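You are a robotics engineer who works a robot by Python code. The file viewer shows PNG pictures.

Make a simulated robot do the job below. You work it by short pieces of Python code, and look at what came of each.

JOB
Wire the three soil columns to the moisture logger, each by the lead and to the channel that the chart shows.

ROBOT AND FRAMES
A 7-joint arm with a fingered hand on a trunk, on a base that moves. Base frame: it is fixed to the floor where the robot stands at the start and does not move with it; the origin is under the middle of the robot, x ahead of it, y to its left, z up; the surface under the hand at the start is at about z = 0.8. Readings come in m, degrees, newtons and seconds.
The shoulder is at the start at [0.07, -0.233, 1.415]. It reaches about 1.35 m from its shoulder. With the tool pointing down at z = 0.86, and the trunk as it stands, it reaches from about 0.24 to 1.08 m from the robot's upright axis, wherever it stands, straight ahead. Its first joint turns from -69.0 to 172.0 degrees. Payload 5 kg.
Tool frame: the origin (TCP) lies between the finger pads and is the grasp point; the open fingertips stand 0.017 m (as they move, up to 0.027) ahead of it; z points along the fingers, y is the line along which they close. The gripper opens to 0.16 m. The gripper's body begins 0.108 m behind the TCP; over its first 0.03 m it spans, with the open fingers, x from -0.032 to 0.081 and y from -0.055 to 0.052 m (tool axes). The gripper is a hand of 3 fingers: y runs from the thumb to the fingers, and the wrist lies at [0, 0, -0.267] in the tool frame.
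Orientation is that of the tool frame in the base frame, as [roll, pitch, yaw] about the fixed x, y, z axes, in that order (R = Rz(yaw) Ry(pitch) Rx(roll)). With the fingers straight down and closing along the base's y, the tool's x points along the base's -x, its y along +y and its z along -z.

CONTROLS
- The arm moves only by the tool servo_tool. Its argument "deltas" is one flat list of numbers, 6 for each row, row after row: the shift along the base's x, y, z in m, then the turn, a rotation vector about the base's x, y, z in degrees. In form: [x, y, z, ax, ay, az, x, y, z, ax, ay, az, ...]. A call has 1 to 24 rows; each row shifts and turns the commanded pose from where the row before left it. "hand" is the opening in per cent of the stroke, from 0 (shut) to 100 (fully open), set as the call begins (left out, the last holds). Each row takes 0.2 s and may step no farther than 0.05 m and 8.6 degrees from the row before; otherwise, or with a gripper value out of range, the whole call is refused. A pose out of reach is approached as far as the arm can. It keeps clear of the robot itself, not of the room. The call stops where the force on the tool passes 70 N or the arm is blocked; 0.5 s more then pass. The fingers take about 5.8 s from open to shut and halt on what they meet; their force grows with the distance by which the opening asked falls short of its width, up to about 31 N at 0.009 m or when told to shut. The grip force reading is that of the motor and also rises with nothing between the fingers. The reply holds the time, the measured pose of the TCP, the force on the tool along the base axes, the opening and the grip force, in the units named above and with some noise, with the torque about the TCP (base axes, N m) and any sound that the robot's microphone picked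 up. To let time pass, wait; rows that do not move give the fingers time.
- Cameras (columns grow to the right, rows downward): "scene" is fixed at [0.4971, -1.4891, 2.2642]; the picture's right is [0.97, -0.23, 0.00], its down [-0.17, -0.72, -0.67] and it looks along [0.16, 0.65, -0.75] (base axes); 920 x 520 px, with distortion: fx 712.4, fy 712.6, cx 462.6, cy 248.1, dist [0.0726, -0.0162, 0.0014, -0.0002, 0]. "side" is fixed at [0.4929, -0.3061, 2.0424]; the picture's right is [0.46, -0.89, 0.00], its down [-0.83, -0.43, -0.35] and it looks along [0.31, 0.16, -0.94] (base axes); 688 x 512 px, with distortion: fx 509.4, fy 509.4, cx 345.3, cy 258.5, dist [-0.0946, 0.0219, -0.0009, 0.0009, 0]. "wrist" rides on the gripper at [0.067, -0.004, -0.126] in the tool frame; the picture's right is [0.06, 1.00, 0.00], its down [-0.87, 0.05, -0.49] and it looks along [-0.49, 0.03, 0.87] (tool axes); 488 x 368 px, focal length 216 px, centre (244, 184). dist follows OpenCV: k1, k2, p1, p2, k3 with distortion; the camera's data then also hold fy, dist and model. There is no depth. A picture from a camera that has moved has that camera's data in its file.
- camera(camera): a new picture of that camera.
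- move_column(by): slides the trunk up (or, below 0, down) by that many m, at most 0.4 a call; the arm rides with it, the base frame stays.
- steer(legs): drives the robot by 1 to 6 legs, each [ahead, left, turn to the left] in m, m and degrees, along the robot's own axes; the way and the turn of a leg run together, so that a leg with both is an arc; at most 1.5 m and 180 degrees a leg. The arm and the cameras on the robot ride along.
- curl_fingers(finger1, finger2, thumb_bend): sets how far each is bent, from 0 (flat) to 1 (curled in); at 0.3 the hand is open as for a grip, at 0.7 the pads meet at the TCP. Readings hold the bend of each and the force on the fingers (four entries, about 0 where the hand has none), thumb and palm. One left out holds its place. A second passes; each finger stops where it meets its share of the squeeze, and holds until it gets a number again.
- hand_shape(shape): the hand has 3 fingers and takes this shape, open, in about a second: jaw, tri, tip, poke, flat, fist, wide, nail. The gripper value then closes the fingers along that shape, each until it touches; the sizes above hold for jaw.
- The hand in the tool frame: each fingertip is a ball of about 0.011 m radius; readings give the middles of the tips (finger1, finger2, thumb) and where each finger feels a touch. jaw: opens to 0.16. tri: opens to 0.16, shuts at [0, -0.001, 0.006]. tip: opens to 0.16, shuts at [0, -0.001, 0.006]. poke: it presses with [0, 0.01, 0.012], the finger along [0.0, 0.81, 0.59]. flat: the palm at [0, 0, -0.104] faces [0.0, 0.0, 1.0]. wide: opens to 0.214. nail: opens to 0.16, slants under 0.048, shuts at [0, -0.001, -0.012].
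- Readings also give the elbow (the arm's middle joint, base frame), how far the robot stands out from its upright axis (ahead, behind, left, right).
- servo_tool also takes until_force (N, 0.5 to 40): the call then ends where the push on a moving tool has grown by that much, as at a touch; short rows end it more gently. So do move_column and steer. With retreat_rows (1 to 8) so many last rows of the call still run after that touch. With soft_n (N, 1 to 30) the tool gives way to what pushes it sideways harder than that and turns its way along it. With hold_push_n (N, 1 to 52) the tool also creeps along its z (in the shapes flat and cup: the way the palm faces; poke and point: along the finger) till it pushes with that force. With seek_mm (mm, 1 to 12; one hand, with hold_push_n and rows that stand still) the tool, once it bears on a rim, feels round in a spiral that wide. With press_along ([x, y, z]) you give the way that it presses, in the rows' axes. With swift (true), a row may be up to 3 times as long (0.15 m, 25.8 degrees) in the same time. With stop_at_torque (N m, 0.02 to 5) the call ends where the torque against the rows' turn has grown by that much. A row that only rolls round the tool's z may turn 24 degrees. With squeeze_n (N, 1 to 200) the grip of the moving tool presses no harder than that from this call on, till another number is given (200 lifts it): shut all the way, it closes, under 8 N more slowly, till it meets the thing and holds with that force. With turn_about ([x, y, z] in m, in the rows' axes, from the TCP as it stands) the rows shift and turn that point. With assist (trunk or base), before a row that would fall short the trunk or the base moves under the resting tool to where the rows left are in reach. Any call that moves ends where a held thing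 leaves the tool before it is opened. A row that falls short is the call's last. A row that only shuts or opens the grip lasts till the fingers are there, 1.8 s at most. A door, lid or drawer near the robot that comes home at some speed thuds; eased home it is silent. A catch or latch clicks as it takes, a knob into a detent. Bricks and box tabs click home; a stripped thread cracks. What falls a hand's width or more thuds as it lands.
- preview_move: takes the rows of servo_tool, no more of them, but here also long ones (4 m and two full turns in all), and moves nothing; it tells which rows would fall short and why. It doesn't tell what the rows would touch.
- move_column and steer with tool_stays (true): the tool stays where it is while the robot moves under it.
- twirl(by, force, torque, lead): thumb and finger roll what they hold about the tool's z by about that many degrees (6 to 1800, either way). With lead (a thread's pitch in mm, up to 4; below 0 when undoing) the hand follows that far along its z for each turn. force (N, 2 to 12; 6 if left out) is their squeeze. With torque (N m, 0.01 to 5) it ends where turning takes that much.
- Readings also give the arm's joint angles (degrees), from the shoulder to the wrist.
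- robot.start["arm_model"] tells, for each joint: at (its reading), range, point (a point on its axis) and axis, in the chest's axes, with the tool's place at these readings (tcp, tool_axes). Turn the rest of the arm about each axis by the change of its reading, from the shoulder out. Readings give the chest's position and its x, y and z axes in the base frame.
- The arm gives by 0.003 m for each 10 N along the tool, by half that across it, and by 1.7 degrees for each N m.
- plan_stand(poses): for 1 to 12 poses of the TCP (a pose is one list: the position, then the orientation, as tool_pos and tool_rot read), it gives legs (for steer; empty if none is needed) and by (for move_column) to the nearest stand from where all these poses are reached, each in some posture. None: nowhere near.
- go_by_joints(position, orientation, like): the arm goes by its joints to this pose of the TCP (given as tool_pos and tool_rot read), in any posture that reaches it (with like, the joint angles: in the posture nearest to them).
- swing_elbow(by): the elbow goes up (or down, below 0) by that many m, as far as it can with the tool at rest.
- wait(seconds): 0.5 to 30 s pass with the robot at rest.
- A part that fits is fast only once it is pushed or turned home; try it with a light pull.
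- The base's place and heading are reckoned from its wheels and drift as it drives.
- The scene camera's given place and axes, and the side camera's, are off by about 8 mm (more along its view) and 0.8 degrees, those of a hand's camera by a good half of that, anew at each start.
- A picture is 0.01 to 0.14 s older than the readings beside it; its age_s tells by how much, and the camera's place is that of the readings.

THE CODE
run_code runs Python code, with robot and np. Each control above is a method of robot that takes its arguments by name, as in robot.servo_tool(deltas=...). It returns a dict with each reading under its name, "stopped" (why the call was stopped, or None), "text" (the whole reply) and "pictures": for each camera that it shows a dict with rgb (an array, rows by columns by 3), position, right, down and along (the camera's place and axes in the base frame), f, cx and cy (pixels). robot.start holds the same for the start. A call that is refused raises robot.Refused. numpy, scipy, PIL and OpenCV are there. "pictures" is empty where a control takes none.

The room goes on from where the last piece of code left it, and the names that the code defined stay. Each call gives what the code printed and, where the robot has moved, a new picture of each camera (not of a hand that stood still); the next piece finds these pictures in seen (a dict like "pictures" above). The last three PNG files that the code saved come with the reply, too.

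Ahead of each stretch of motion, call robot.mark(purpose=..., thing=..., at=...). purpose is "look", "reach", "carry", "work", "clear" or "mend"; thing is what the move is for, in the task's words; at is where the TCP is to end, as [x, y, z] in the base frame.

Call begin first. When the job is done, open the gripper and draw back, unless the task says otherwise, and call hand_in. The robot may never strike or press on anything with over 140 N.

Request:
begin()

```text
The code runs in /workdir/runs/start0.
clock: 0.0
tool_pos: [0.5244, -0.6062, 1.157]
tool_rot: [179.9, 0.1, 179.9]
contact_force: [-0.1, -0.1, 0.0]
torque: [0.0, -0.01, -0.02]
finger_gap: 0.16
grip_force: 0.0
shape: jaw
bend: [0.3, 0.3, 0.3]
finger forces: [0.1, 0.0, 0.0, 0.0, 0.0, 0.1]
fingertips: [[0.0153, 0.0902, 0.0065], [-0.0152, 0.0896, 0.0069], [-0.0003, -0.0916, 0.0053]]
joint angles: [-6.7, 115.4, -1.1, 121.1, -69.6, 17.0, 35.5]
elbow: [0.1339, -0.7412, 1.6518]
trunk travel left (down, up): [-0.805, 0.135]
robot x, y, heading: [-0.0021, -0.0013, 0.2]
stands out: [0.583, 0.28, 0.28, 0.849]
chest position: [0.0038, -0.0088, 1.4138]
chest axes: [[1.0, 0.0, -0.0023], [0.0, 1.0, 0.0059], [0.0023, -0.0059, 1.0]]
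at 0 s; pictures: scene, wrist, side
```

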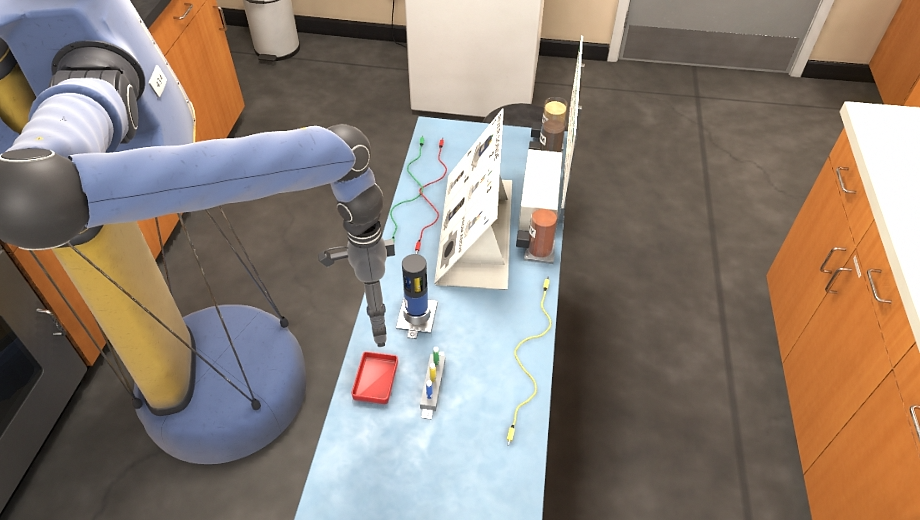

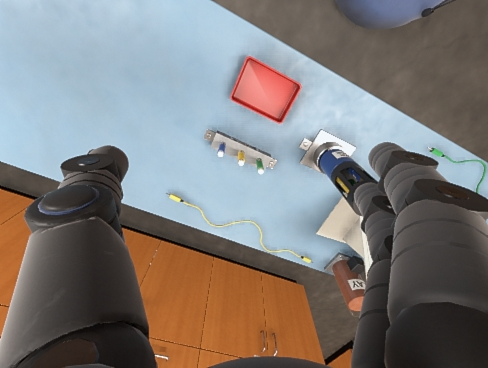

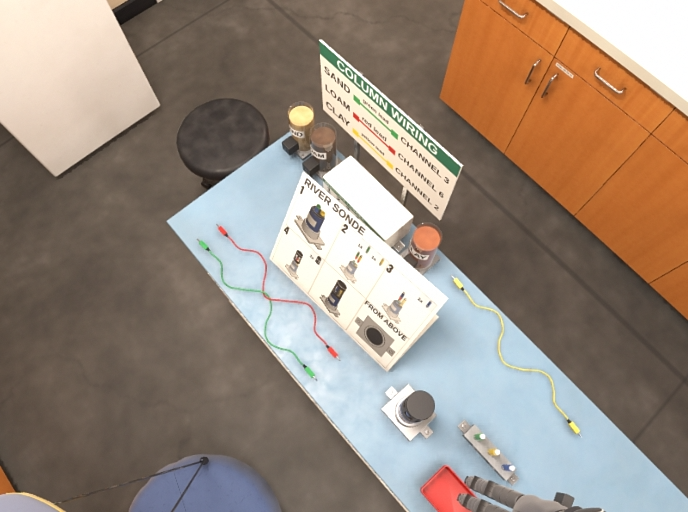

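```python
from PIL import Image
import cv2, json
P=robot.start['pictures']
print(robot.start.keys())
for k,v in P.items():
    print(k,{a:(b if a!='rgb' else b.shape) for a,b in v.items()})
print(robot.start['arm_model'])
def crop(p,box,s,name):
    im=Image.fromarray(p['rgb'] if isinstance(p,dict) else p).crop(box)
    im=im.resize((int(im.width*s),int(im.height*s)),Image.LANCZOS); im.save(name)
crop(P['side'],(260,20,480,290),4.5,'a.png')
crop(P['scene'],(380,30,620,300),4,'b.png')
crop(P['side'],(160,190,400,400),4.5,'c.png')
```

```text
dict_keys(['stopped', 'text', 'clock', 'tool_pos', 'tool_rot', 'contact_force', 'torque', 'finger_gap', 'grip_force', 'shape', 'bend', 'finger forces', 'fingertips', 'joint angles', 'elbow', 'trunk travel left (down, up)', 'robot x, y, heading', 'stands out', 'chest position', 'chest axes', 'pictures', 'arm_model'])
scene {'position': array([ 0.4971, -1.4891,  2.2642]), 'right': array([ 0.9725, -0.233 ,  0.    ]), 'down': array([-0.1736, -0.7249, -0.6666]), 'along': array([ 0.1553,  0.6483, -0.7454]), 'f': 712.4, 'cx': 462.6, 'cy': 248.1, 'fy': 712.6, 'dist': array([ 0.0726, -0.0162,  0.0014, -0.0002,  0.    ]), 'model': 'radial', 'age_s': 0.097, 'rgb': (520, 920, 3)}
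wrist {'position': array([ 0.4589, -0.6103,  1.2837]), 'right': array([-6.180e-02,  9.981e-01,  7.000e-04]), 'down': array([0.8694, 0.0534, 0.4911]), 'along': array([ 0.4901,  0.031 , -0.8711]), 'f': 215.5, 'cx': 244.0, 'cy': 184.0, 'age_s': 0.115, 'rgb': (368, 488, 3)}
side {'position': array([ 0.4929, -0.3061,  2.0424]), 'right': array([ 0.4615, -0.8871,  0.    ]), 'down': array([-0.8294, -0.4315, -0.3547]), 'along': array([ 0.3147,  0.1637, -0.935 ]), 'f': 509.4, 'cx': 345.3, 'cy': 258.5, 'fy': 509.4, 'dist': array([-0.0946,  0.0219, -0.0009,  0.0009,  0.    ]), 'model': 'radial', 'age_s': 0.099, 'rgb': (512, 688, 3)}
{'at': [-6.68, 115.45, -1.1, 121.11, -69.59, 16.96, 35.47], 'range': [[-66.0, 170.0], [-23.0, 147.0], [-147.0, 147.0], [2.0, 144.0], [-84.0, 84.0], [-115.0, 115.0], [-172.0, 172.0]], 'point': [[0.0667, -0.1369, 0.0015], [0.0667, -0.2248, 0.002], [0.0749, -0.3765, 0.0749], [0.1316, -0.7308, 0.2398], [0.5017, -0.566, 0.1089], [0.518, -0.5894, 0.0191], [0.5182, -0.59, -0.0359]], 'axis': [[0.0, -1.0, 0.0059], [-0.9935, 0.0007, 0.114], [0.049, -0.9004, 0.4322], [0.122, 0.4349, 0.8922], [0.5541, -0.7756, 0.3023], [0.8143, 0.5804, -0.0035], [0.0036, -0.011, -0.9999]], 'slides': [False, False, False, False, False, False, False], 'tcp': [0.519, -0.5923, -0.2476], 'tool_axes': [[-1.0, -0.0001, -0.0036], [-0.0001, 0.9999, -0.011], [0.0036, -0.011, -0.9999]]}
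at 0 s; pictures: a.png, b.png, c.png
```

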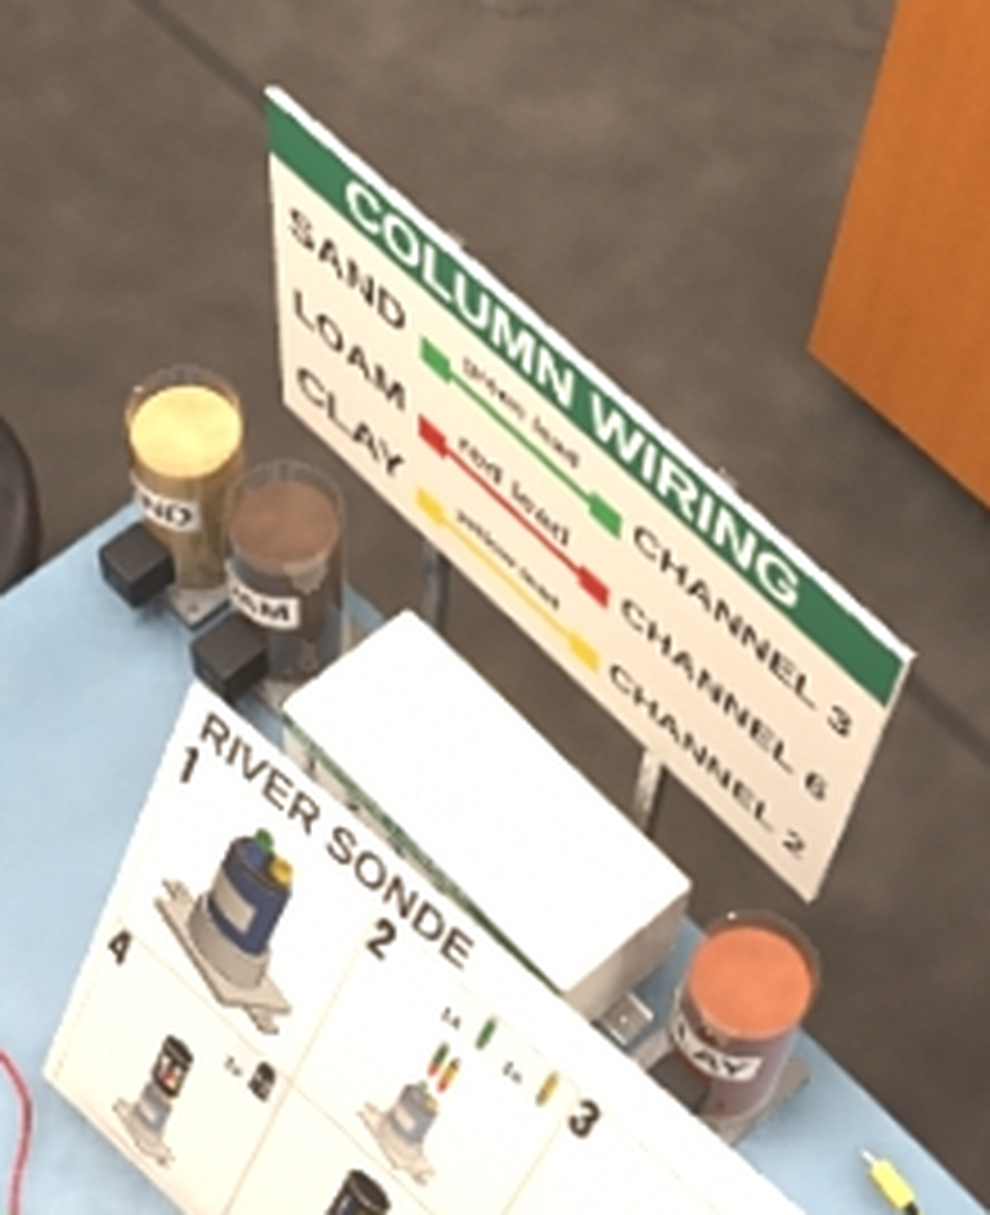

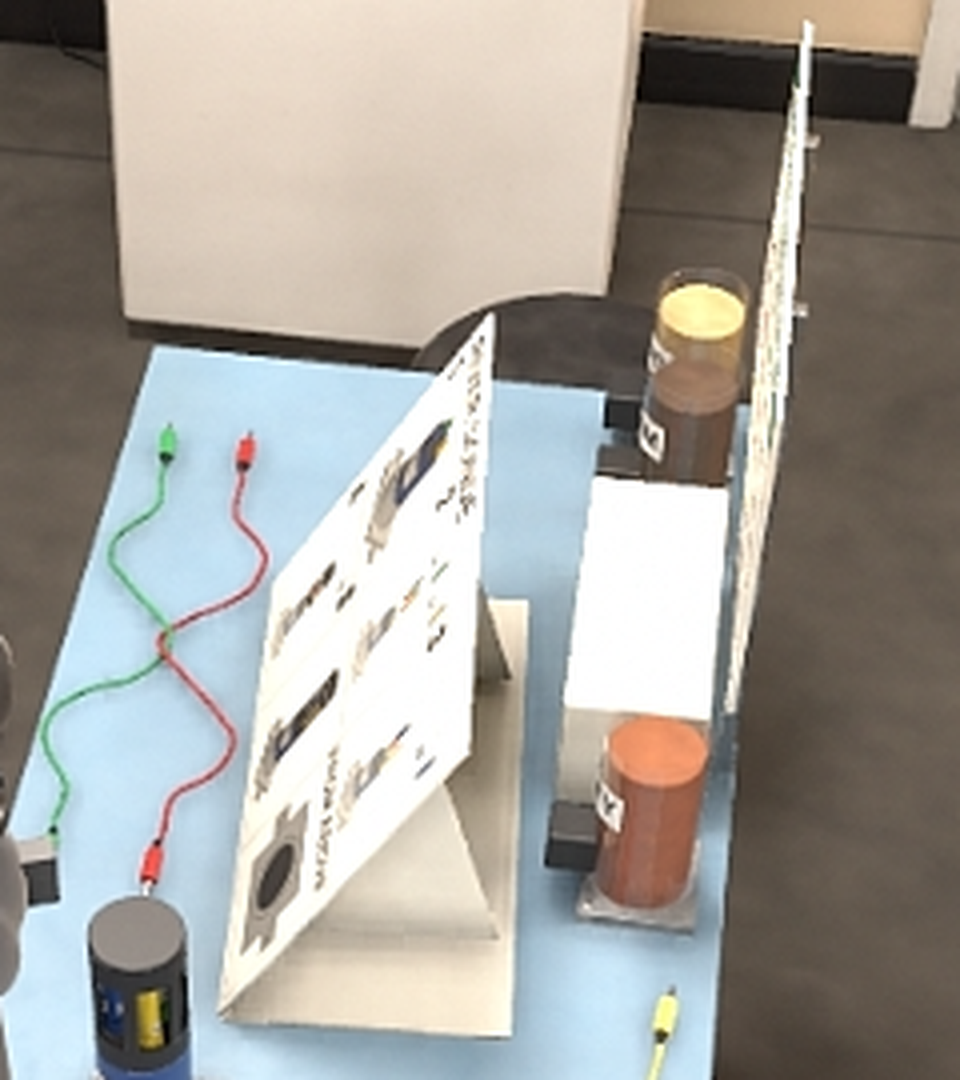

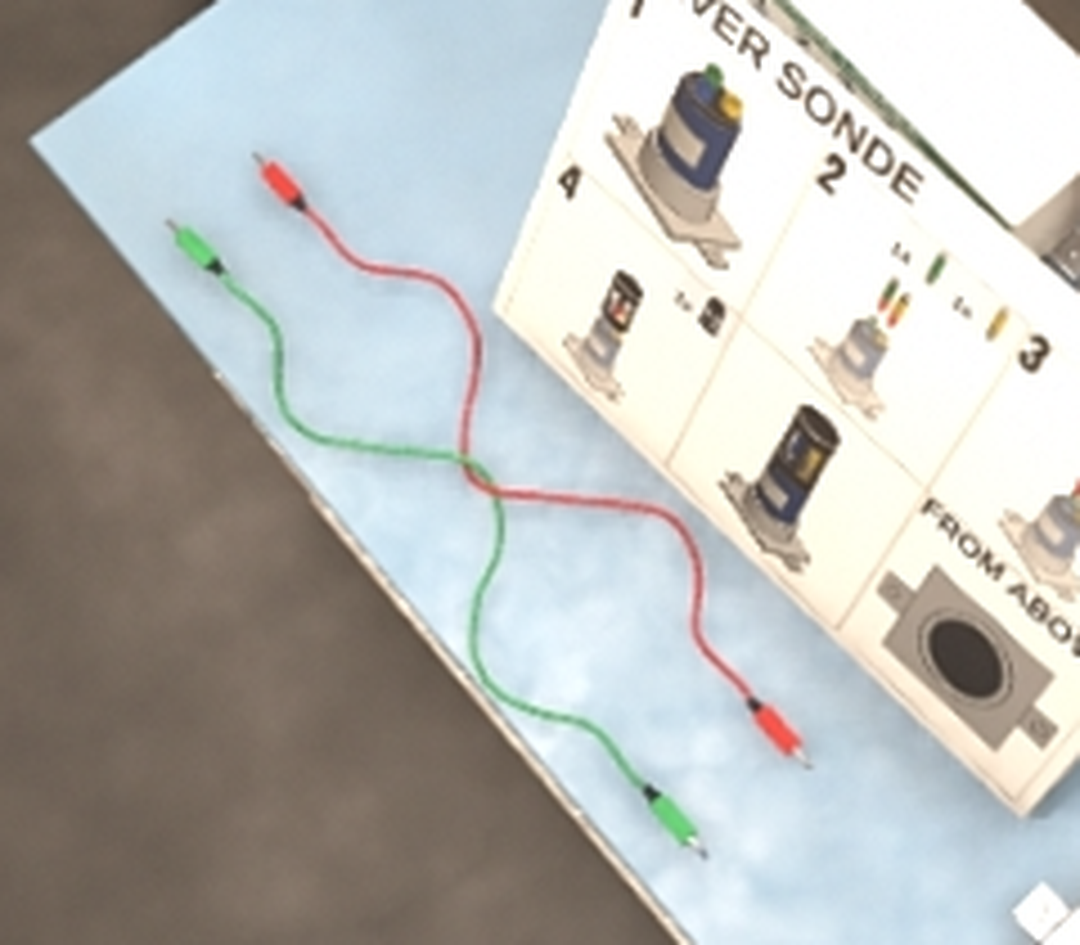

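```python
from scipy.spatial.transform import Rotation as Rot
np.set_printoptions(precision=4,suppress=True,linewidth=150)
def KD(p):
    K=np.array([[p['f'],0,p['cx']],[0,p.get('fy',p['f']),p['cy']],[0,0,1.]])
    D=np.array(p.get('dist',np.zeros(5)),float)
    return K,D
def Rc(p): return np.array([p['right'],p['down'],p['along']]).T
def ray(p,uv):
    K,D=KD(p)
    n=cv2.undistortPoints(np.array([[uv]],float),K,D)[0,0]
    d=Rc(p)@np.array([n[0],n[1],1]); return np.array(p['position']),d/np.linalg.norm(d)
def onz(p,uv,z):
    o,d=ray(p,uv); return o+d*(z-o[2])/d[2]
def proj(p,X):
    K,D=KD(p); X=np.atleast_2d(X).astype(float)
    c=(X-np.array(p['position']))@Rc(p)
    return cv2.projectPoints(c,np.zeros(3),np.zeros(3),K,D)[0][:,0]
def tri(*obs):
    A=np.zeros((3,3));b=np.zeros(3);rs=[]
    for p,uv in obs:
        o,d=ray(p,uv);M=np.eye(3)-np.outer(d,d);A+=M;b+=M@o;rs.append((o,M))
    X=np.linalg.solve(A,b)
    return X,np.array([np.linalg.norm(M@(X-o)) for o,M in rs])
sc,sd,wr=P['scene'],P['side'],P['wrist']
def A(u,v): return (260+u/4.5-.5,20+v/4.5-.5)
def B(u,v): return (380+u/4-.5,30+v/4-.5)
def C(u,v): return (160+u/4.5-.5,190+v/4.5-.5)
pts={'tablecorner':(B(155,347),C(30,140)),
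'greenA':(B(168,440),C(195,247)),'redA':(B(246,449),C(281,180)),'redB':(B(152,862),C(778,730)),
'yellowA':(B(666,1015),A(892,1183)),'yellowB':((511.5,434),(574,428)),
'poster TL':(B(494,313),A(195,678)),'poster BL':(B(275,580),C(494,310)),'poster BR':(B(220,1015),C(1025,815)),'poster TR':(B(470,755),(447.5,297)),
'logger FL':(B(595,478),A(285,708)),'logger BL':(B(728,490),A(408,610)),'logger BR':(B(712,718),A(691,885)),'logger FR':(B(565,706),A(563,992)),
'sandtop':(B(702,311),A(186,430)),'loamtop':(B(692,388),A(285,521)),'claytop':(B(657,750),A(750,975)),
'chartTL':(B(808,22),A(268,88)),'chartBR':(B(732,712),A(812,900)),
}
for k,(a,b) in pts.items(): print(k,*tri((sc,a),(sd,b)))
crop(P['scene'],(300,230,600,470),4,'a.png')
crop(P['side'],(370,250,620,512),4,'b.png')
crop(P['wrist'],(140,20,488,368),3,'c.png')
```

```text
tablecorner [0.7936 0.4052 0.7829] [0.0056 0.0056]
greenA [0.7779 0.2678 0.7974] [0.0054 0.0054]
redA [0.8381 0.2469 0.7938] [0.0042 0.0042]
redB [ 0.6822 -0.1727  0.7968] [0.0017 0.0017]
yellowA [ 0.9922 -0.3765  0.785 ] [0. 0.]
yellowB [ 0.7817 -0.7741  0.7872] [0.0004 0.0004]
poster TL [0.9782 0.0529 1.0437] [0.0042 0.0042]
poster BL [0.8259 0.0903 0.7946] [0.0048 0.0048]
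poster BR [ 0.7021 -0.3126  0.7915] [0.0002 0.0002]
poster TR [ 0.8517 -0.3555  1.0451] [0.0014 0.0014]
logger FL [1.0653 0.0566 0.8753] [0.0036 0.0036]
logger BL [1.1592 0.0247 0.8713] [0.0033 0.0033]
logger BR [ 1.0715 -0.2005  0.8724] [0.003 0.003]
logger FR [ 0.9778 -0.1651  0.8725] [0.0019 0.0019]
sandtop [1.1903 0.1909 0.9065] [0.0034 0.0034]
loamtop [1.1572 0.1064 0.906 ] [0.0003 0.0003]
claytop [ 1.0143 -0.2551  0.9117] [0.0006 0.0006]
chartTL [1.2193 0.1363 1.1826] [0.0042 0.0042]
chartBR [ 1.0554 -0.2679  0.9478] [0.0023 0.0023]
at 0 s; pictures: a.png, b.png, c.png
```

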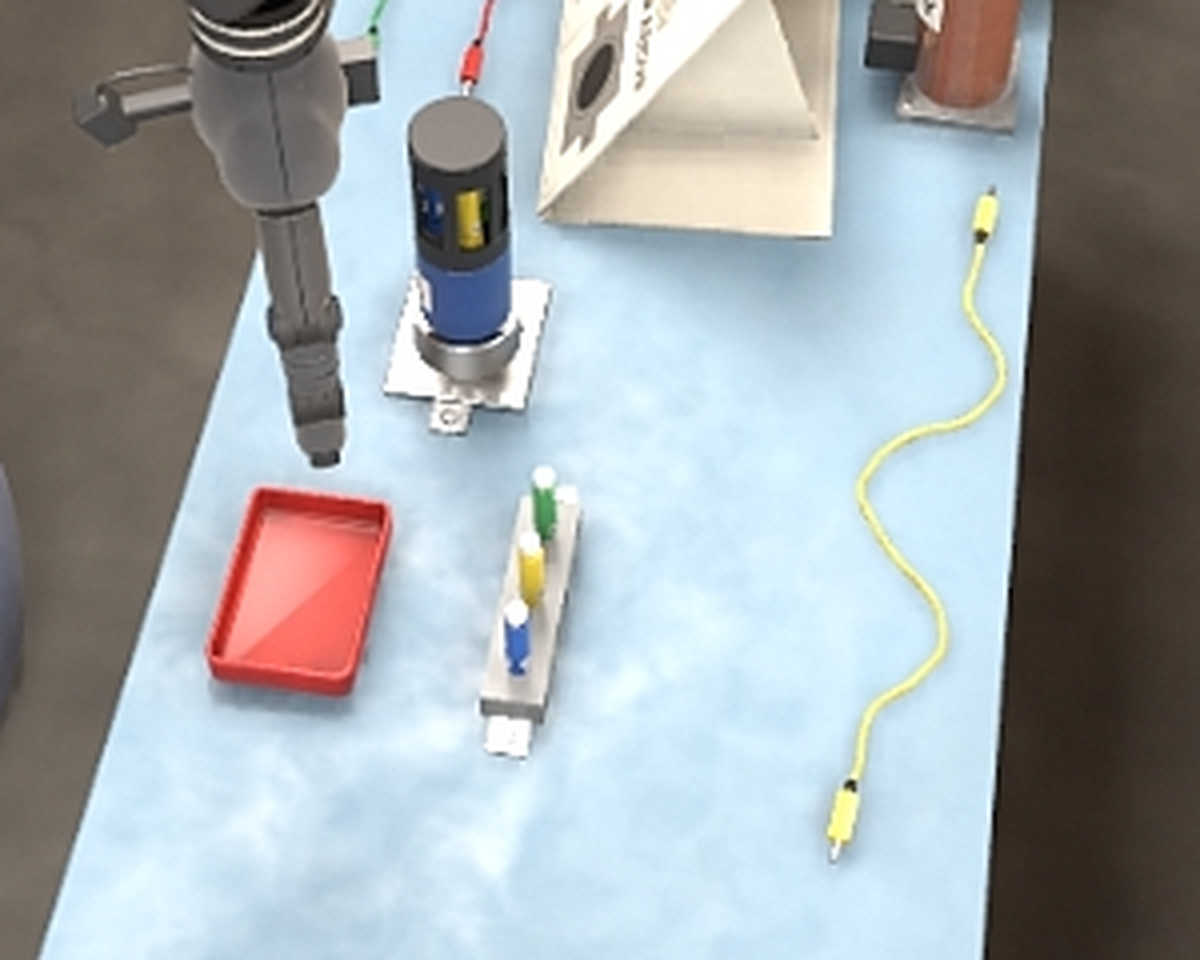

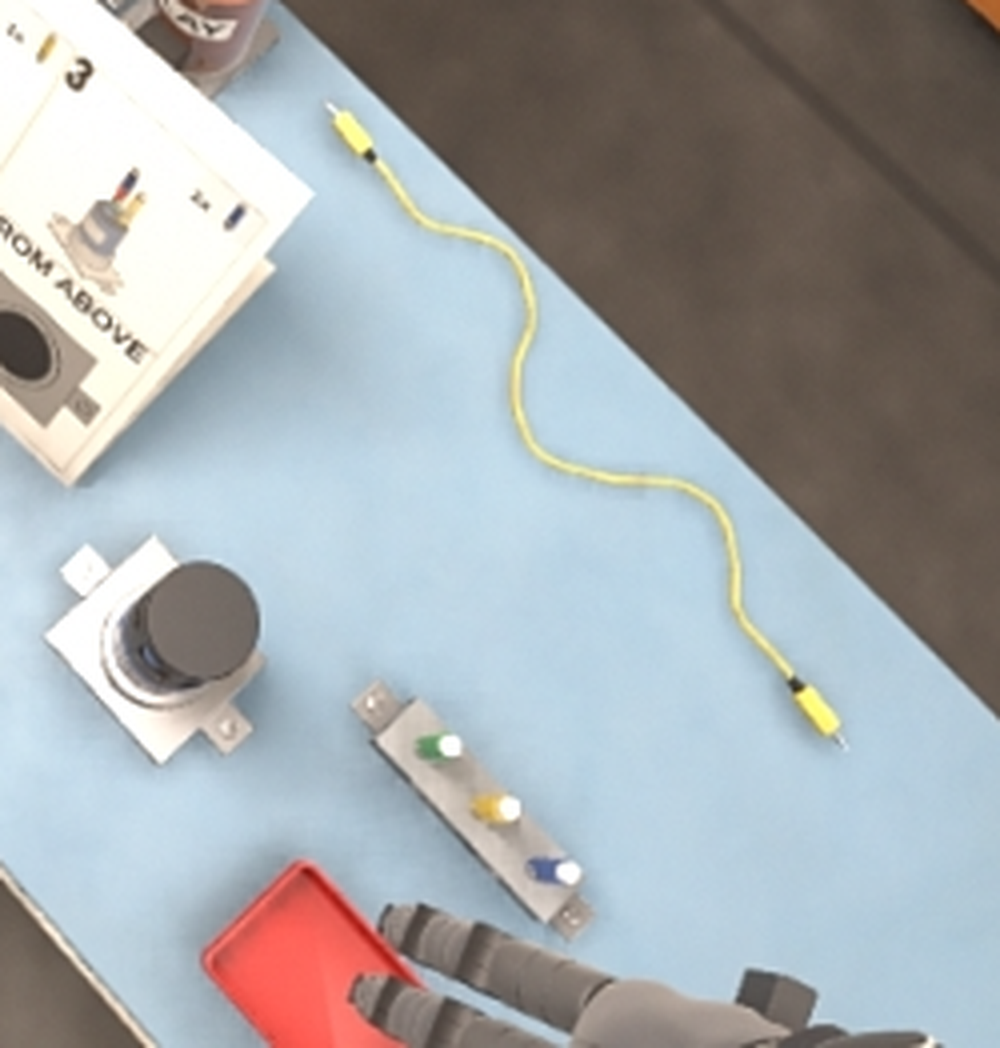

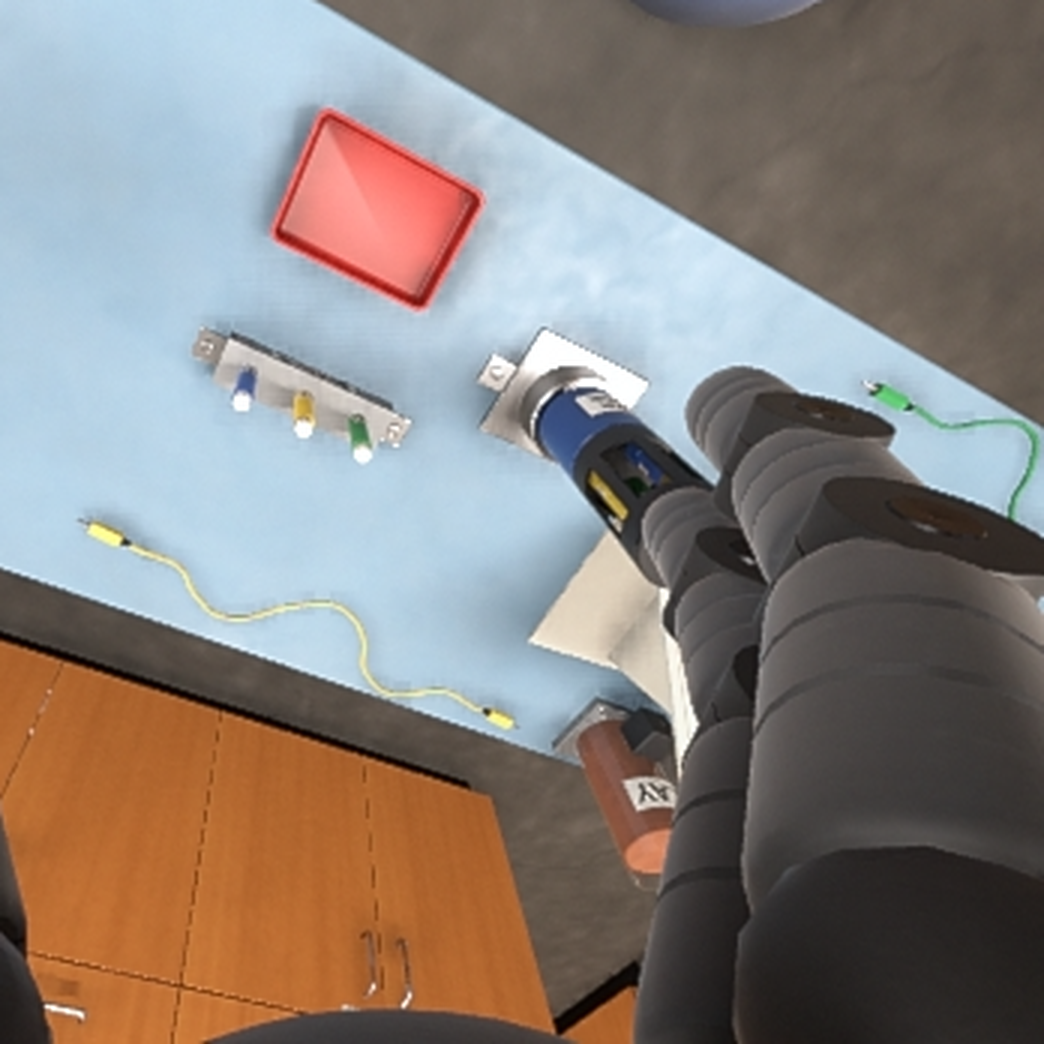

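```python
th=np.radians(-21.6)
N=np.array([np.cos(th),np.sin(th),0]);U=np.array([-np.sin(th),np.cos(th),0]);Z=np.array([0,0,1.])
O=np.array([1.0215,-0.0542,0])
def T(X): X=np.asarray(X)-O; return np.array([X@N,X@U,X@Z]).T
def W(n,u,z): return O+n*N+u*U+z*Z
for k,(a,b) in pts.items(): print(k,T(tri((sc,a),(sd,b))[0]))
for k,uv in {'base RB':B(512,1035),'base LB':B(528,600),'gusR':B(497,937),'gusL':B(510,678),'clayplate FR':B(578,915),'clayplate BR':B(695,928)}.items(): print(k,T(onz(sc,uv,0.787)))
for k,uv in {'edge near':(296,519),'edge far':(543,519),'corner':(418,117),'far':(563,200)}.items(): print(k,T(onz(sc,uv,0.783)))
print('sonde',T(tri((sc,(300+456/4,230+135/4)),(sd,(370+203/4,250+621/4)))[0]))
print('robot',T([0,0,0]))
def avg(cam,n=8):
    ps=[robot.camera(camera=cam)['pictures'][cam] for i in range(n)]
    p=dict(ps[-1]); p['rgb']=np.clip(np.mean([q['rgb'].astype(float) for q in ps],0)+.5,0,255).astype(np.uint8); return p
sc0=avg('scene');sd0=avg('side')
crop(sd0,(275,95,385,215),9,'a.png')
crop(sd0,(245,275,295,315),20,'b.png')
crop(sc0,(480,90,590,300),5,'c.png')
```

```text
tablecorner [-0.381   0.3432  0.7829]
greenA [-0.345   0.2097  0.7974]
redA [-0.2814  0.2125  0.7938]
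redB [-0.2719 -0.2351  0.7968]
yellowA [ 0.0914 -0.3104  0.785 ]
yellowB [ 0.0421 -0.7577  0.7872]
poster TL [-0.0796  0.0836  1.0437]
poster BL [-0.235   0.0623  0.7946]
poster BR [-0.2019 -0.3578  0.7915]
poster TR [-0.0469 -0.3427  1.0451]
logger FL [-0.0001  0.1192  0.8753]
logger BL [0.099  0.1241 0.8713]
logger BR [ 0.1004 -0.1176  0.8724]
logger FR [ 0.0002 -0.1192  0.8725]
sandtop [0.0667 0.2901 0.9065]
loamtop [0.0671 0.1993 0.906 ]
claytop [ 0.0672 -0.1894  0.9117]
chartTL [0.1138 0.2499 1.1826]
chartBR [ 0.1102 -0.1862  0.9478]
base RB [-0.0084 -0.3436  0.787 ]
base LB [-0.0385  0.0788  0.787 ]
gusR [-0.027  -0.2601  0.787 ]
gusL [-0.0435 -0.0075  0.787 ]
clayplate FR [ 0.026  -0.2325  0.787 ]
clayplate BR [ 0.106  -0.2329  0.787 ]
edge near [-0.3805 -1.0046  0.783 ]
edge far [ 0.1236 -0.9342  0.783 ]
corner [-0.3765  0.343   0.783 ]
far [0.1209 0.0156 0.783 ]
sonde [-0.228  -0.4643  0.9895]
robot [-0.9697 -0.3256  0.    ]
at 0 s; pictures: a.png, b.png, c.png
```

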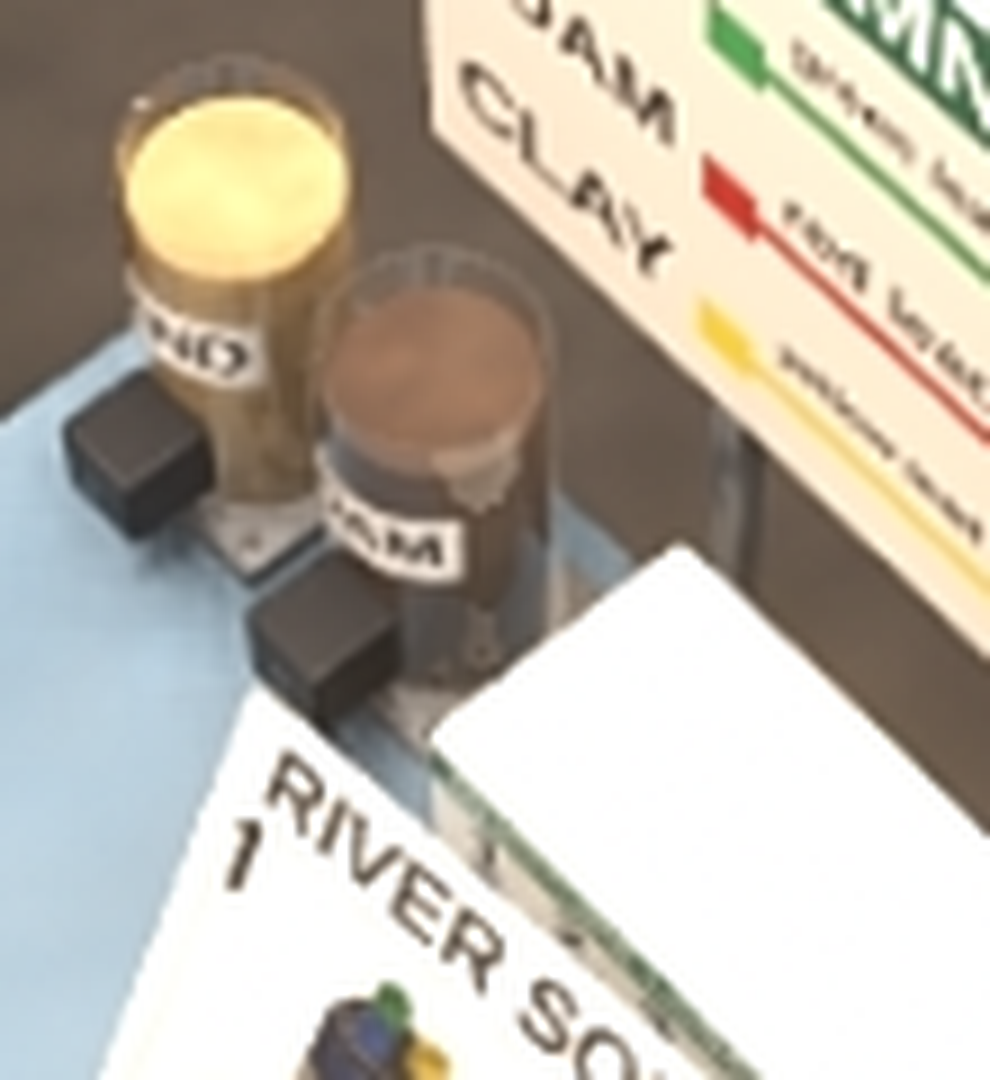

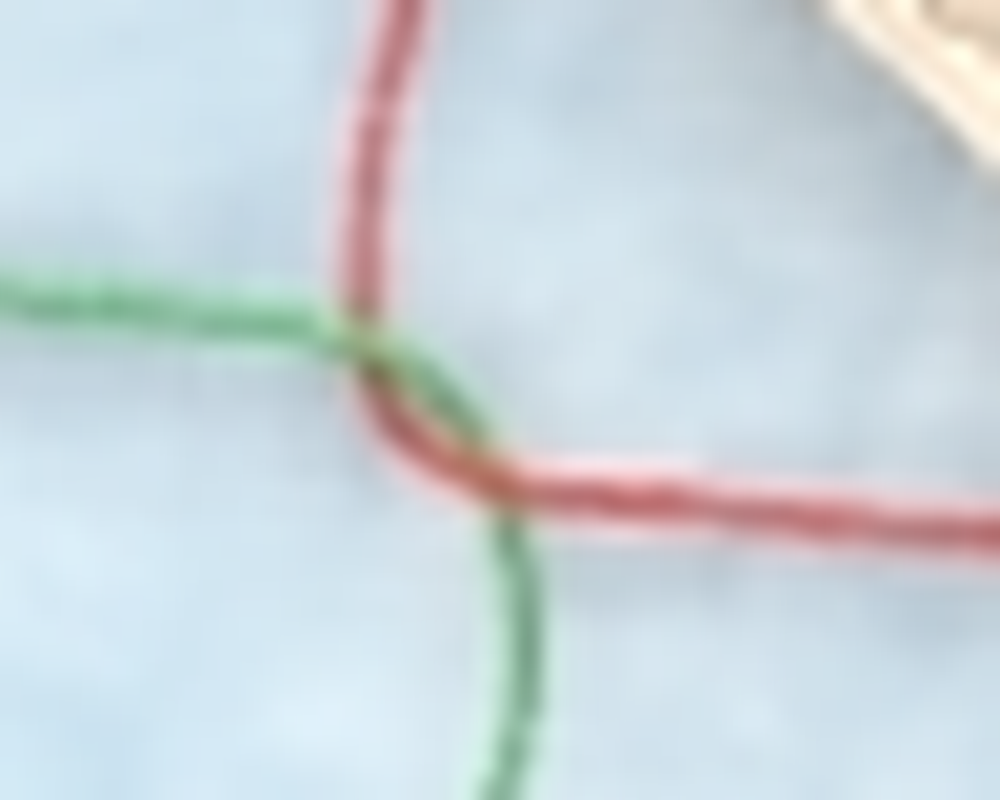

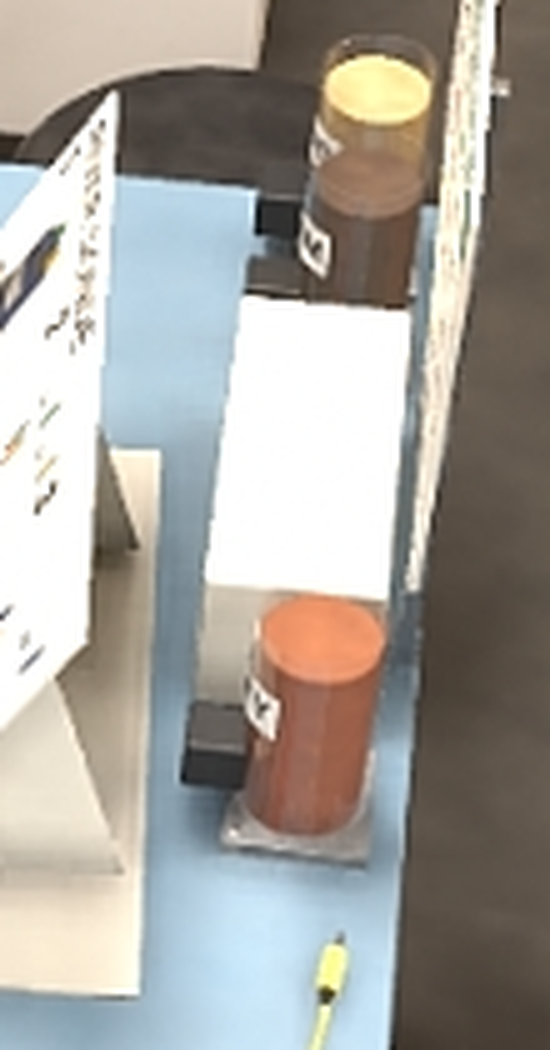

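```python
wr0=avg('wrist')
r=robot.start
def RT(r): return Rot.from_euler('xyz',r['tool_rot'],degrees=True).as_matrix(),np.array(r['tool_pos'])
R0,p0=RT(r)
def overlay(p,box,s,name,lines=(),dots=()):
    im=Image.fromarray(p['rgb']).crop(box); im=np.array(im.resize((int(im.width*s),int(im.height*s)),Image.LANCZOS))
    f=lambda X:((proj(p,X)+.5-np.array(box[:2]))*s).round().astype(np.int32)
    for L,c in lines: cv2.polylines(im,[f(np.array(L))],False,c,1,cv2.LINE_AA)
    for X,c in dots: cv2.circle(im,tuple(int(a) for a in f(X)[0]),3,c,-1)
    Image.fromarray(im).save(name)
L=[]
for x in np.arange(-0.08,0.121,0.02): L.append(([p0+R0@[x,0,0.02],p0+R0@[x,0,-0.36]],(255,0,0) if abs(x)<1e-6 else (0,255,0)))
for z in np.arange(0,-0.361,-0.04): L.append(([p0+R0@[-.08,0,z],p0+R0@[.12,0,z]],(255,255,0)))
overlay(sc0,(300,110,430,360),5,'a.png',L,[(p0+R0@np.array(t),(255,0,255)) for t in r['fingertips']])
crop(wr0,(0,120,488,368),2.8,'b.png')
overlay(sd0,(440,460,640,512),7,'c.png',[],[(p0+R0@np.array(t),(255,0,255)) for t in r['fingertips']])
```

```text
at 0 s; pictures: a.png, b.png, c.png
```

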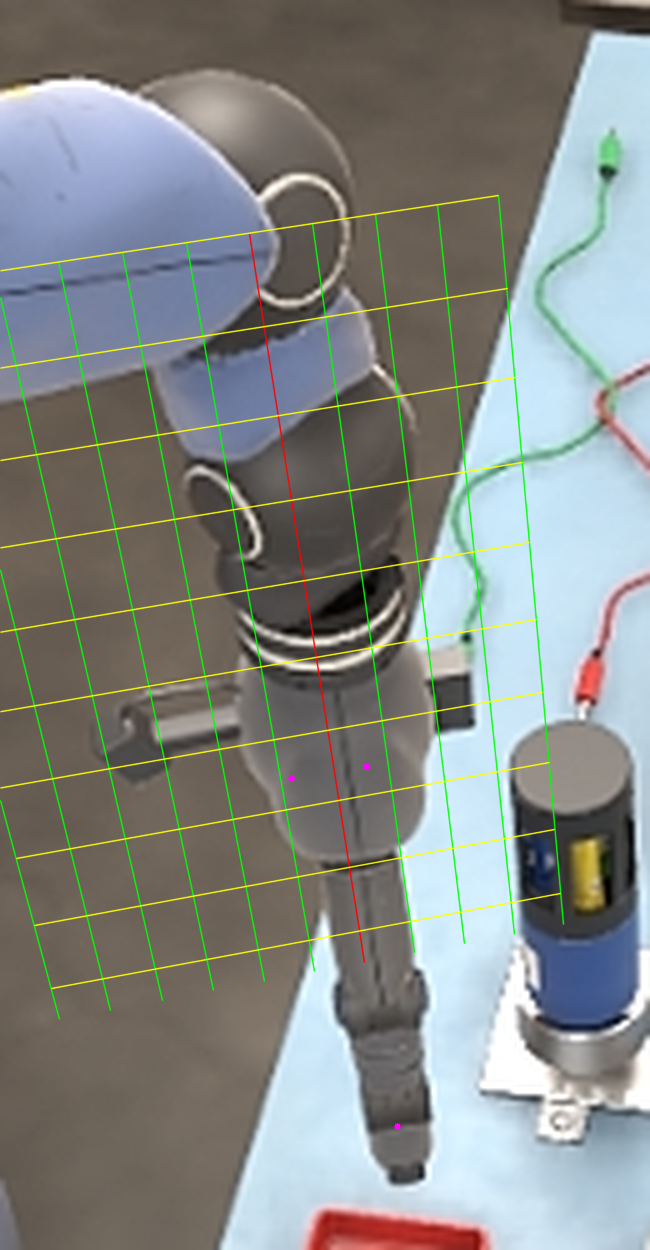

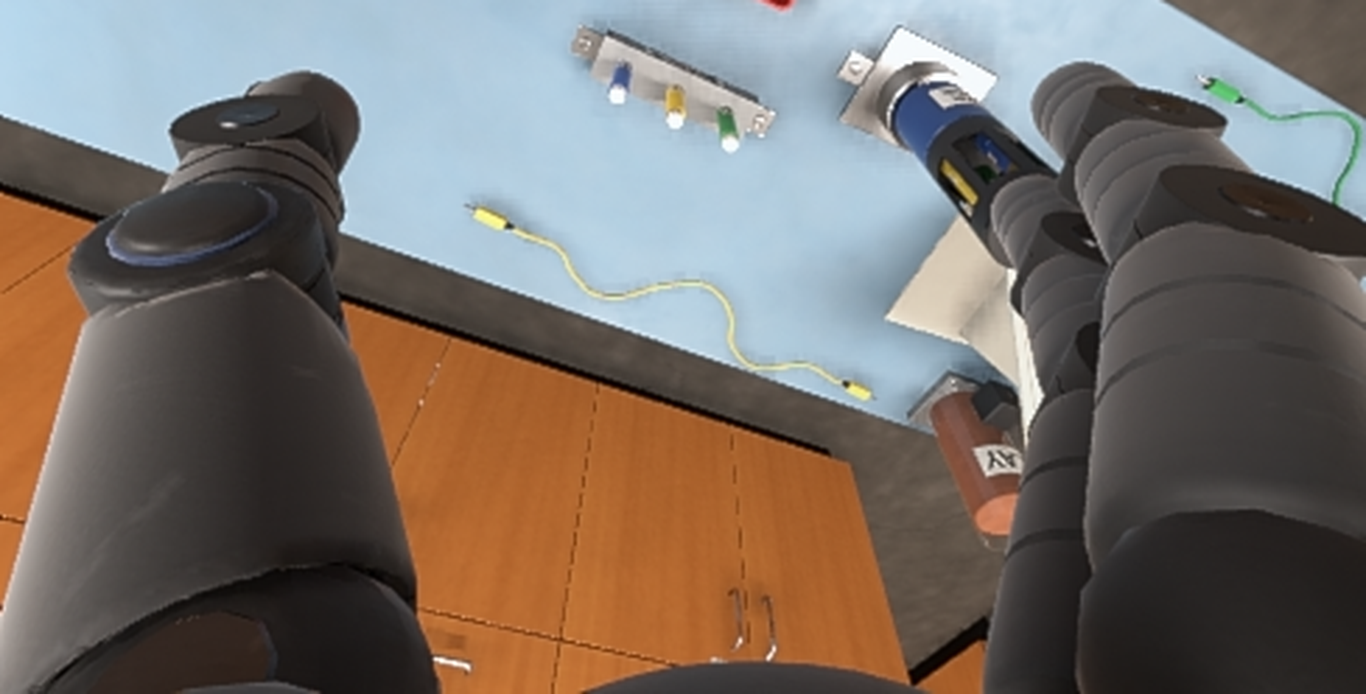

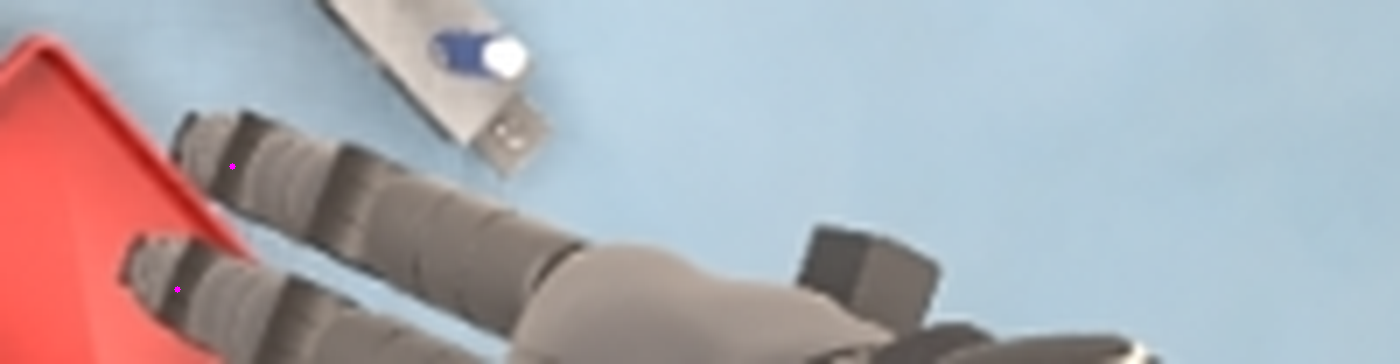

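```python
AM=robot.start['arm_model']
q0=np.array(AM['at']);JP=np.array(AM['point']);JA=np.array(AM['axis']);JA/=np.linalg.norm(JA,axis=1)[:,None];JR=np.array(AM['range'])
def FK(q):
    R=np.eye(3);t=np.zeros(3);ps=[];ax=[]
    for i in range(7):
        ps.append(R@JP[i]+t);ax.append(R@JA[i])
        Ri=Rot.from_rotvec(JA[i]*np.radians(q[i]-q0[i])).as_matrix()
        t=R@(JP[i]-Ri@JP[i])+t;R=R@Ri
    return R@np.array(AM['tool_axes']).T,R@np.array(AM['tcp'])+t,np.array(ps),np.array(ax)
def IK(Rd,pd,q,it=200):
    q=np.array(q,float)
    for k in range(it):
        R,p,ps,ax=FK(q)
        e=np.r_[pd-p,0.3*Rot.from_matrix(Rd@R.T).as_rotvec()]
        if np.linalg.norm(e)<1e-4: break
        J=np.vstack([np.cross(ax,p-ps).T,0.3*ax.T])
        dq=J.T@np.linalg.solve(J@J.T+1e-4*np.eye(6),e)
        dq*=min(1,0.1/np.abs(dq).max()); q+=np.degrees(dq)
    return q,np.linalg.norm(e)
TB=np.array([N,U,Z]).T
def Rdown(psi):  # tool x toward table angle psi
    return TB@Rot.from_euler('z',psi,degrees=True).as_matrix()@np.diag([1,-1,-1.])
poses=[('gA',W(-.345,.21,.79),270),('sand',W(-.03,.29,.825),180),('gB',W(-.34,-.24,.79),270),('ch3',W(-.03,.018,.825),315),('ch3',W(-.03,.018,.825),360),('ch6',W(-.03,-.09,.825),360),('clay',W(-.03,-.19,.825),360),('yB',W(.04,-.76,.79),270),('yA',W(.09,-.31,.79),270),('ch2',W(-.03,.054,.825),180),('gB2',W(-.34,-.24,.79),90)]
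for st in [(-.80,0.0,0),(-.78,0.0,-21.6),(-.75,-0.1,0),(-.78,.12,0)]:
    b=W(st[0],st[1],1.414);Rb=Rot.from_euler('z',st[2],degrees=True).as_matrix();q=q0.copy();print(st,b)
    for nme,p,psi in poses:
        q,e=IK(Rb.T@Rdown(psi),Rb.T@(p-b),q);print('  ',nme,q.round(0),round(e,4),T(Rb@FK(q)[2][3]+b).round(2))
def eul(R): return Rot.from_matrix(R).as_euler('xyz',degrees=True)
print(robot.plan_stand(poses=[[float(a) for a in np.r_[p,eul(Rdown(psi))]] for _,p,psi in poses])['text'])
# lead length
g=[C(*a) for a in [(222,272),(272,322),(282,400),(315,437),(460,457),(495,490),(495,560),(475,630),(490,688),(530,712),(595,730),(648,790)]]
G=np.array([onz(sd,a,0.787) for a in g]);print(np.linalg.norm(np.diff(G,axis=0),axis=1).sum())
```

```text
(-0.8, 0.0, 0) [0.2777 0.2403 1.414 ]
   gA [-82. 177.  41. 118. -42. -13.  37.] 0.0 [-0.13  0.02  1.46]
   sand [-87. 169.  52.  80. -53.   9.  93.] 0.0 [-0.11 -0.05  1.43]
   gB [-75. 123.  14. 135. -31. -32. -15.] 0.0 [-0.2  -0.51  1.47]
   ch3 [-74. 153.  29. 102. -35.   5. -45.] 0.0001 [-0.11 -0.22  1.53]
   ch3 [-71. 158.  21. 102. -27.   7. -86.] 0.0 [-0.11 -0.18  1.56]
   ch6 [-68. 150.  15. 106. -24.   5. -93.] 0.0 [-0.12 -0.26  1.57]
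   clay [ -65.  144.    8.  107.  -22.    5. -101.] 0.0 [-0.14 -0.33  1.57]
   yB [-77. 112.   8.  59. -25.  34. -60.] 0.0 [-0.26 -0.59  1.43]
   yA [-75. 130.  23.  85. -34.  14. -32.] 0.0 [-0.16 -0.44  1.48]
   ch2 [-85. 145.  52.  98. -54.  -1.  83.] 0.0 [-0.1  -0.28  1.43]
   gB2 [-95. 107.  46. 135. -52. -33. 162.] 0.0 [-0.28 -0.61  1.38]
(-0.78, 0.0, -21.6) [0.2963 0.2329 1.414 ]
   gA [-83. 196.  47. 110. -45.  -7.  30.] 0.0 [-0.18 -0.04  1.45]
   sand [-91. 194.  58.  65. -60.  12.  83.] 0.0 [-0.18 -0.06  1.39]
   gB [-79. 149.  25. 131. -33. -25. -10.] 0.0 [-0.22 -0.5   1.48]
   ch3 [-77. 178.  36.  92. -36.  11. -46.] 0.0 [-0.16 -0.23  1.51]
   ch3 [-73. 183.  27.  93. -25.  14. -85.] 0.0 [-0.17 -0.18  1.55]
   ch6 [-72. 176.  22.  97. -22.  12. -91.] 0.0 [-0.17 -0.25  1.56]
   clay [-70. 170.  17.  99. -20.  11. -98.] 0.0 [-0.18 -0.31  1.57]
   yB [-86. 138.  17.  53. -25.  37. -57.] 0.0 [-0.29 -0.59  1.41]
   yA [-82. 157.  31.  76. -36.  19. -32.] 0.0 [-0.19 -0.43  1.46]
   ch2 [-91. 169.  61.  87. -61.   1.  77.] 0.0 [-0.16 -0.3   1.39]
   gB2 [-100.  131.   59.  130.  -62.  -29.  165.] 0.0 [-0.33 -0.63  1.33]
(-0.75, -0.1, 0) [0.2874 0.1289 1.414 ]
   gA [-83. 188.  45. 111. -44.  -8.  44.] 0.0 [-0.13  0.01  1.46]
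   sand [-88. 178.  55.  75. -56.  10.  97.] 0.0 [-0.08 -0.07  1.41]
   gB [-84. 140.  23. 139. -34. -38.   7.] 0.0 [-0.07 -0.45  1.43]
   ch3 [-75. 161.  33. 103. -37.   4. -35.] 0.0 [-0.05 -0.24  1.52]
   ch3 [-72. 166.  26. 103. -29.   6. -77.] 0.0 [-0.07 -0.2   1.55]
   ch6 [-70. 158.  20. 109. -26.   2. -83.] 0.0 [-0.06 -0.28  1.57]
   clay [-67. 151.  14. 112. -23.   0. -91.] 0.0 [-0.07 -0.36  1.58]
   yB [-61. 111.  -2.  78. -28.  21. -56.] 0.0001 [-0.24 -0.7   1.48]
   yA [-74. 136.  23.  94. -33.   8. -22.] 0.0 [-0.09 -0.49  1.5 ]
   ch2 [-86. 154.  53.  99. -55.  -1.  93.] 0.0 [-0.04 -0.29  1.43]
   gB2 [-99. 126.  47. 139. -55. -39. 185.] 0.0001 [-0.13 -0.57  1.34]
(-0.78, 0.12, 0) [0.3404 0.3445 1.414 ]
   gA [-84. 167.  37. 128. -42. -23.  33.] 0.0 [-0.08  0.04  1.45]
   sand [-83. 158.  48.  94. -50.   4.  93.] 0.0 [-0.07 -0.04  1.45]
   gB [-48. 103. -13. 133. -33. -29. -37.] 0.0 [-0.33 -0.54  1.47]
   ch3 [-72. 140.  27. 108. -37.   0. -54.] 0.0 [-0.11 -0.23  1.52]
   ch3 [-69. 145.  20. 108. -30.   2. -96.] 0.0 [-0.1  -0.19  1.55]
   ch6 [ -65.  137.   13.  109.  -28.    2. -105.] 0.0 [-0.13 -0.27  1.56]
   clay [ -61.  130.    6.  107.  -27.    3. -114.] 0.0 [-0.17 -0.34  1.56]
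   yB [-95. 109.  19.  41. -21.  46. -65.] 0.0 [-0.26 -0.48  1.37]
   yA [-75. 119.  24.  83. -38.  13. -44.] 0.0 [-0.19 -0.41  1.46]
   ch2 [-84. 133.  50. 106. -54.  -5.  77.] 0.0 [-0.12 -0.28  1.44]
   gB2 [-90.  87.  42. 133. -50. -30. 140.] 0.0 [-0.43 -0.59  1.39]
legs: [[0.3, 0.075, 0.0]]
by: 0.0
0.4657525020022476
at 0 s; pictures: scene, wrist, side
```

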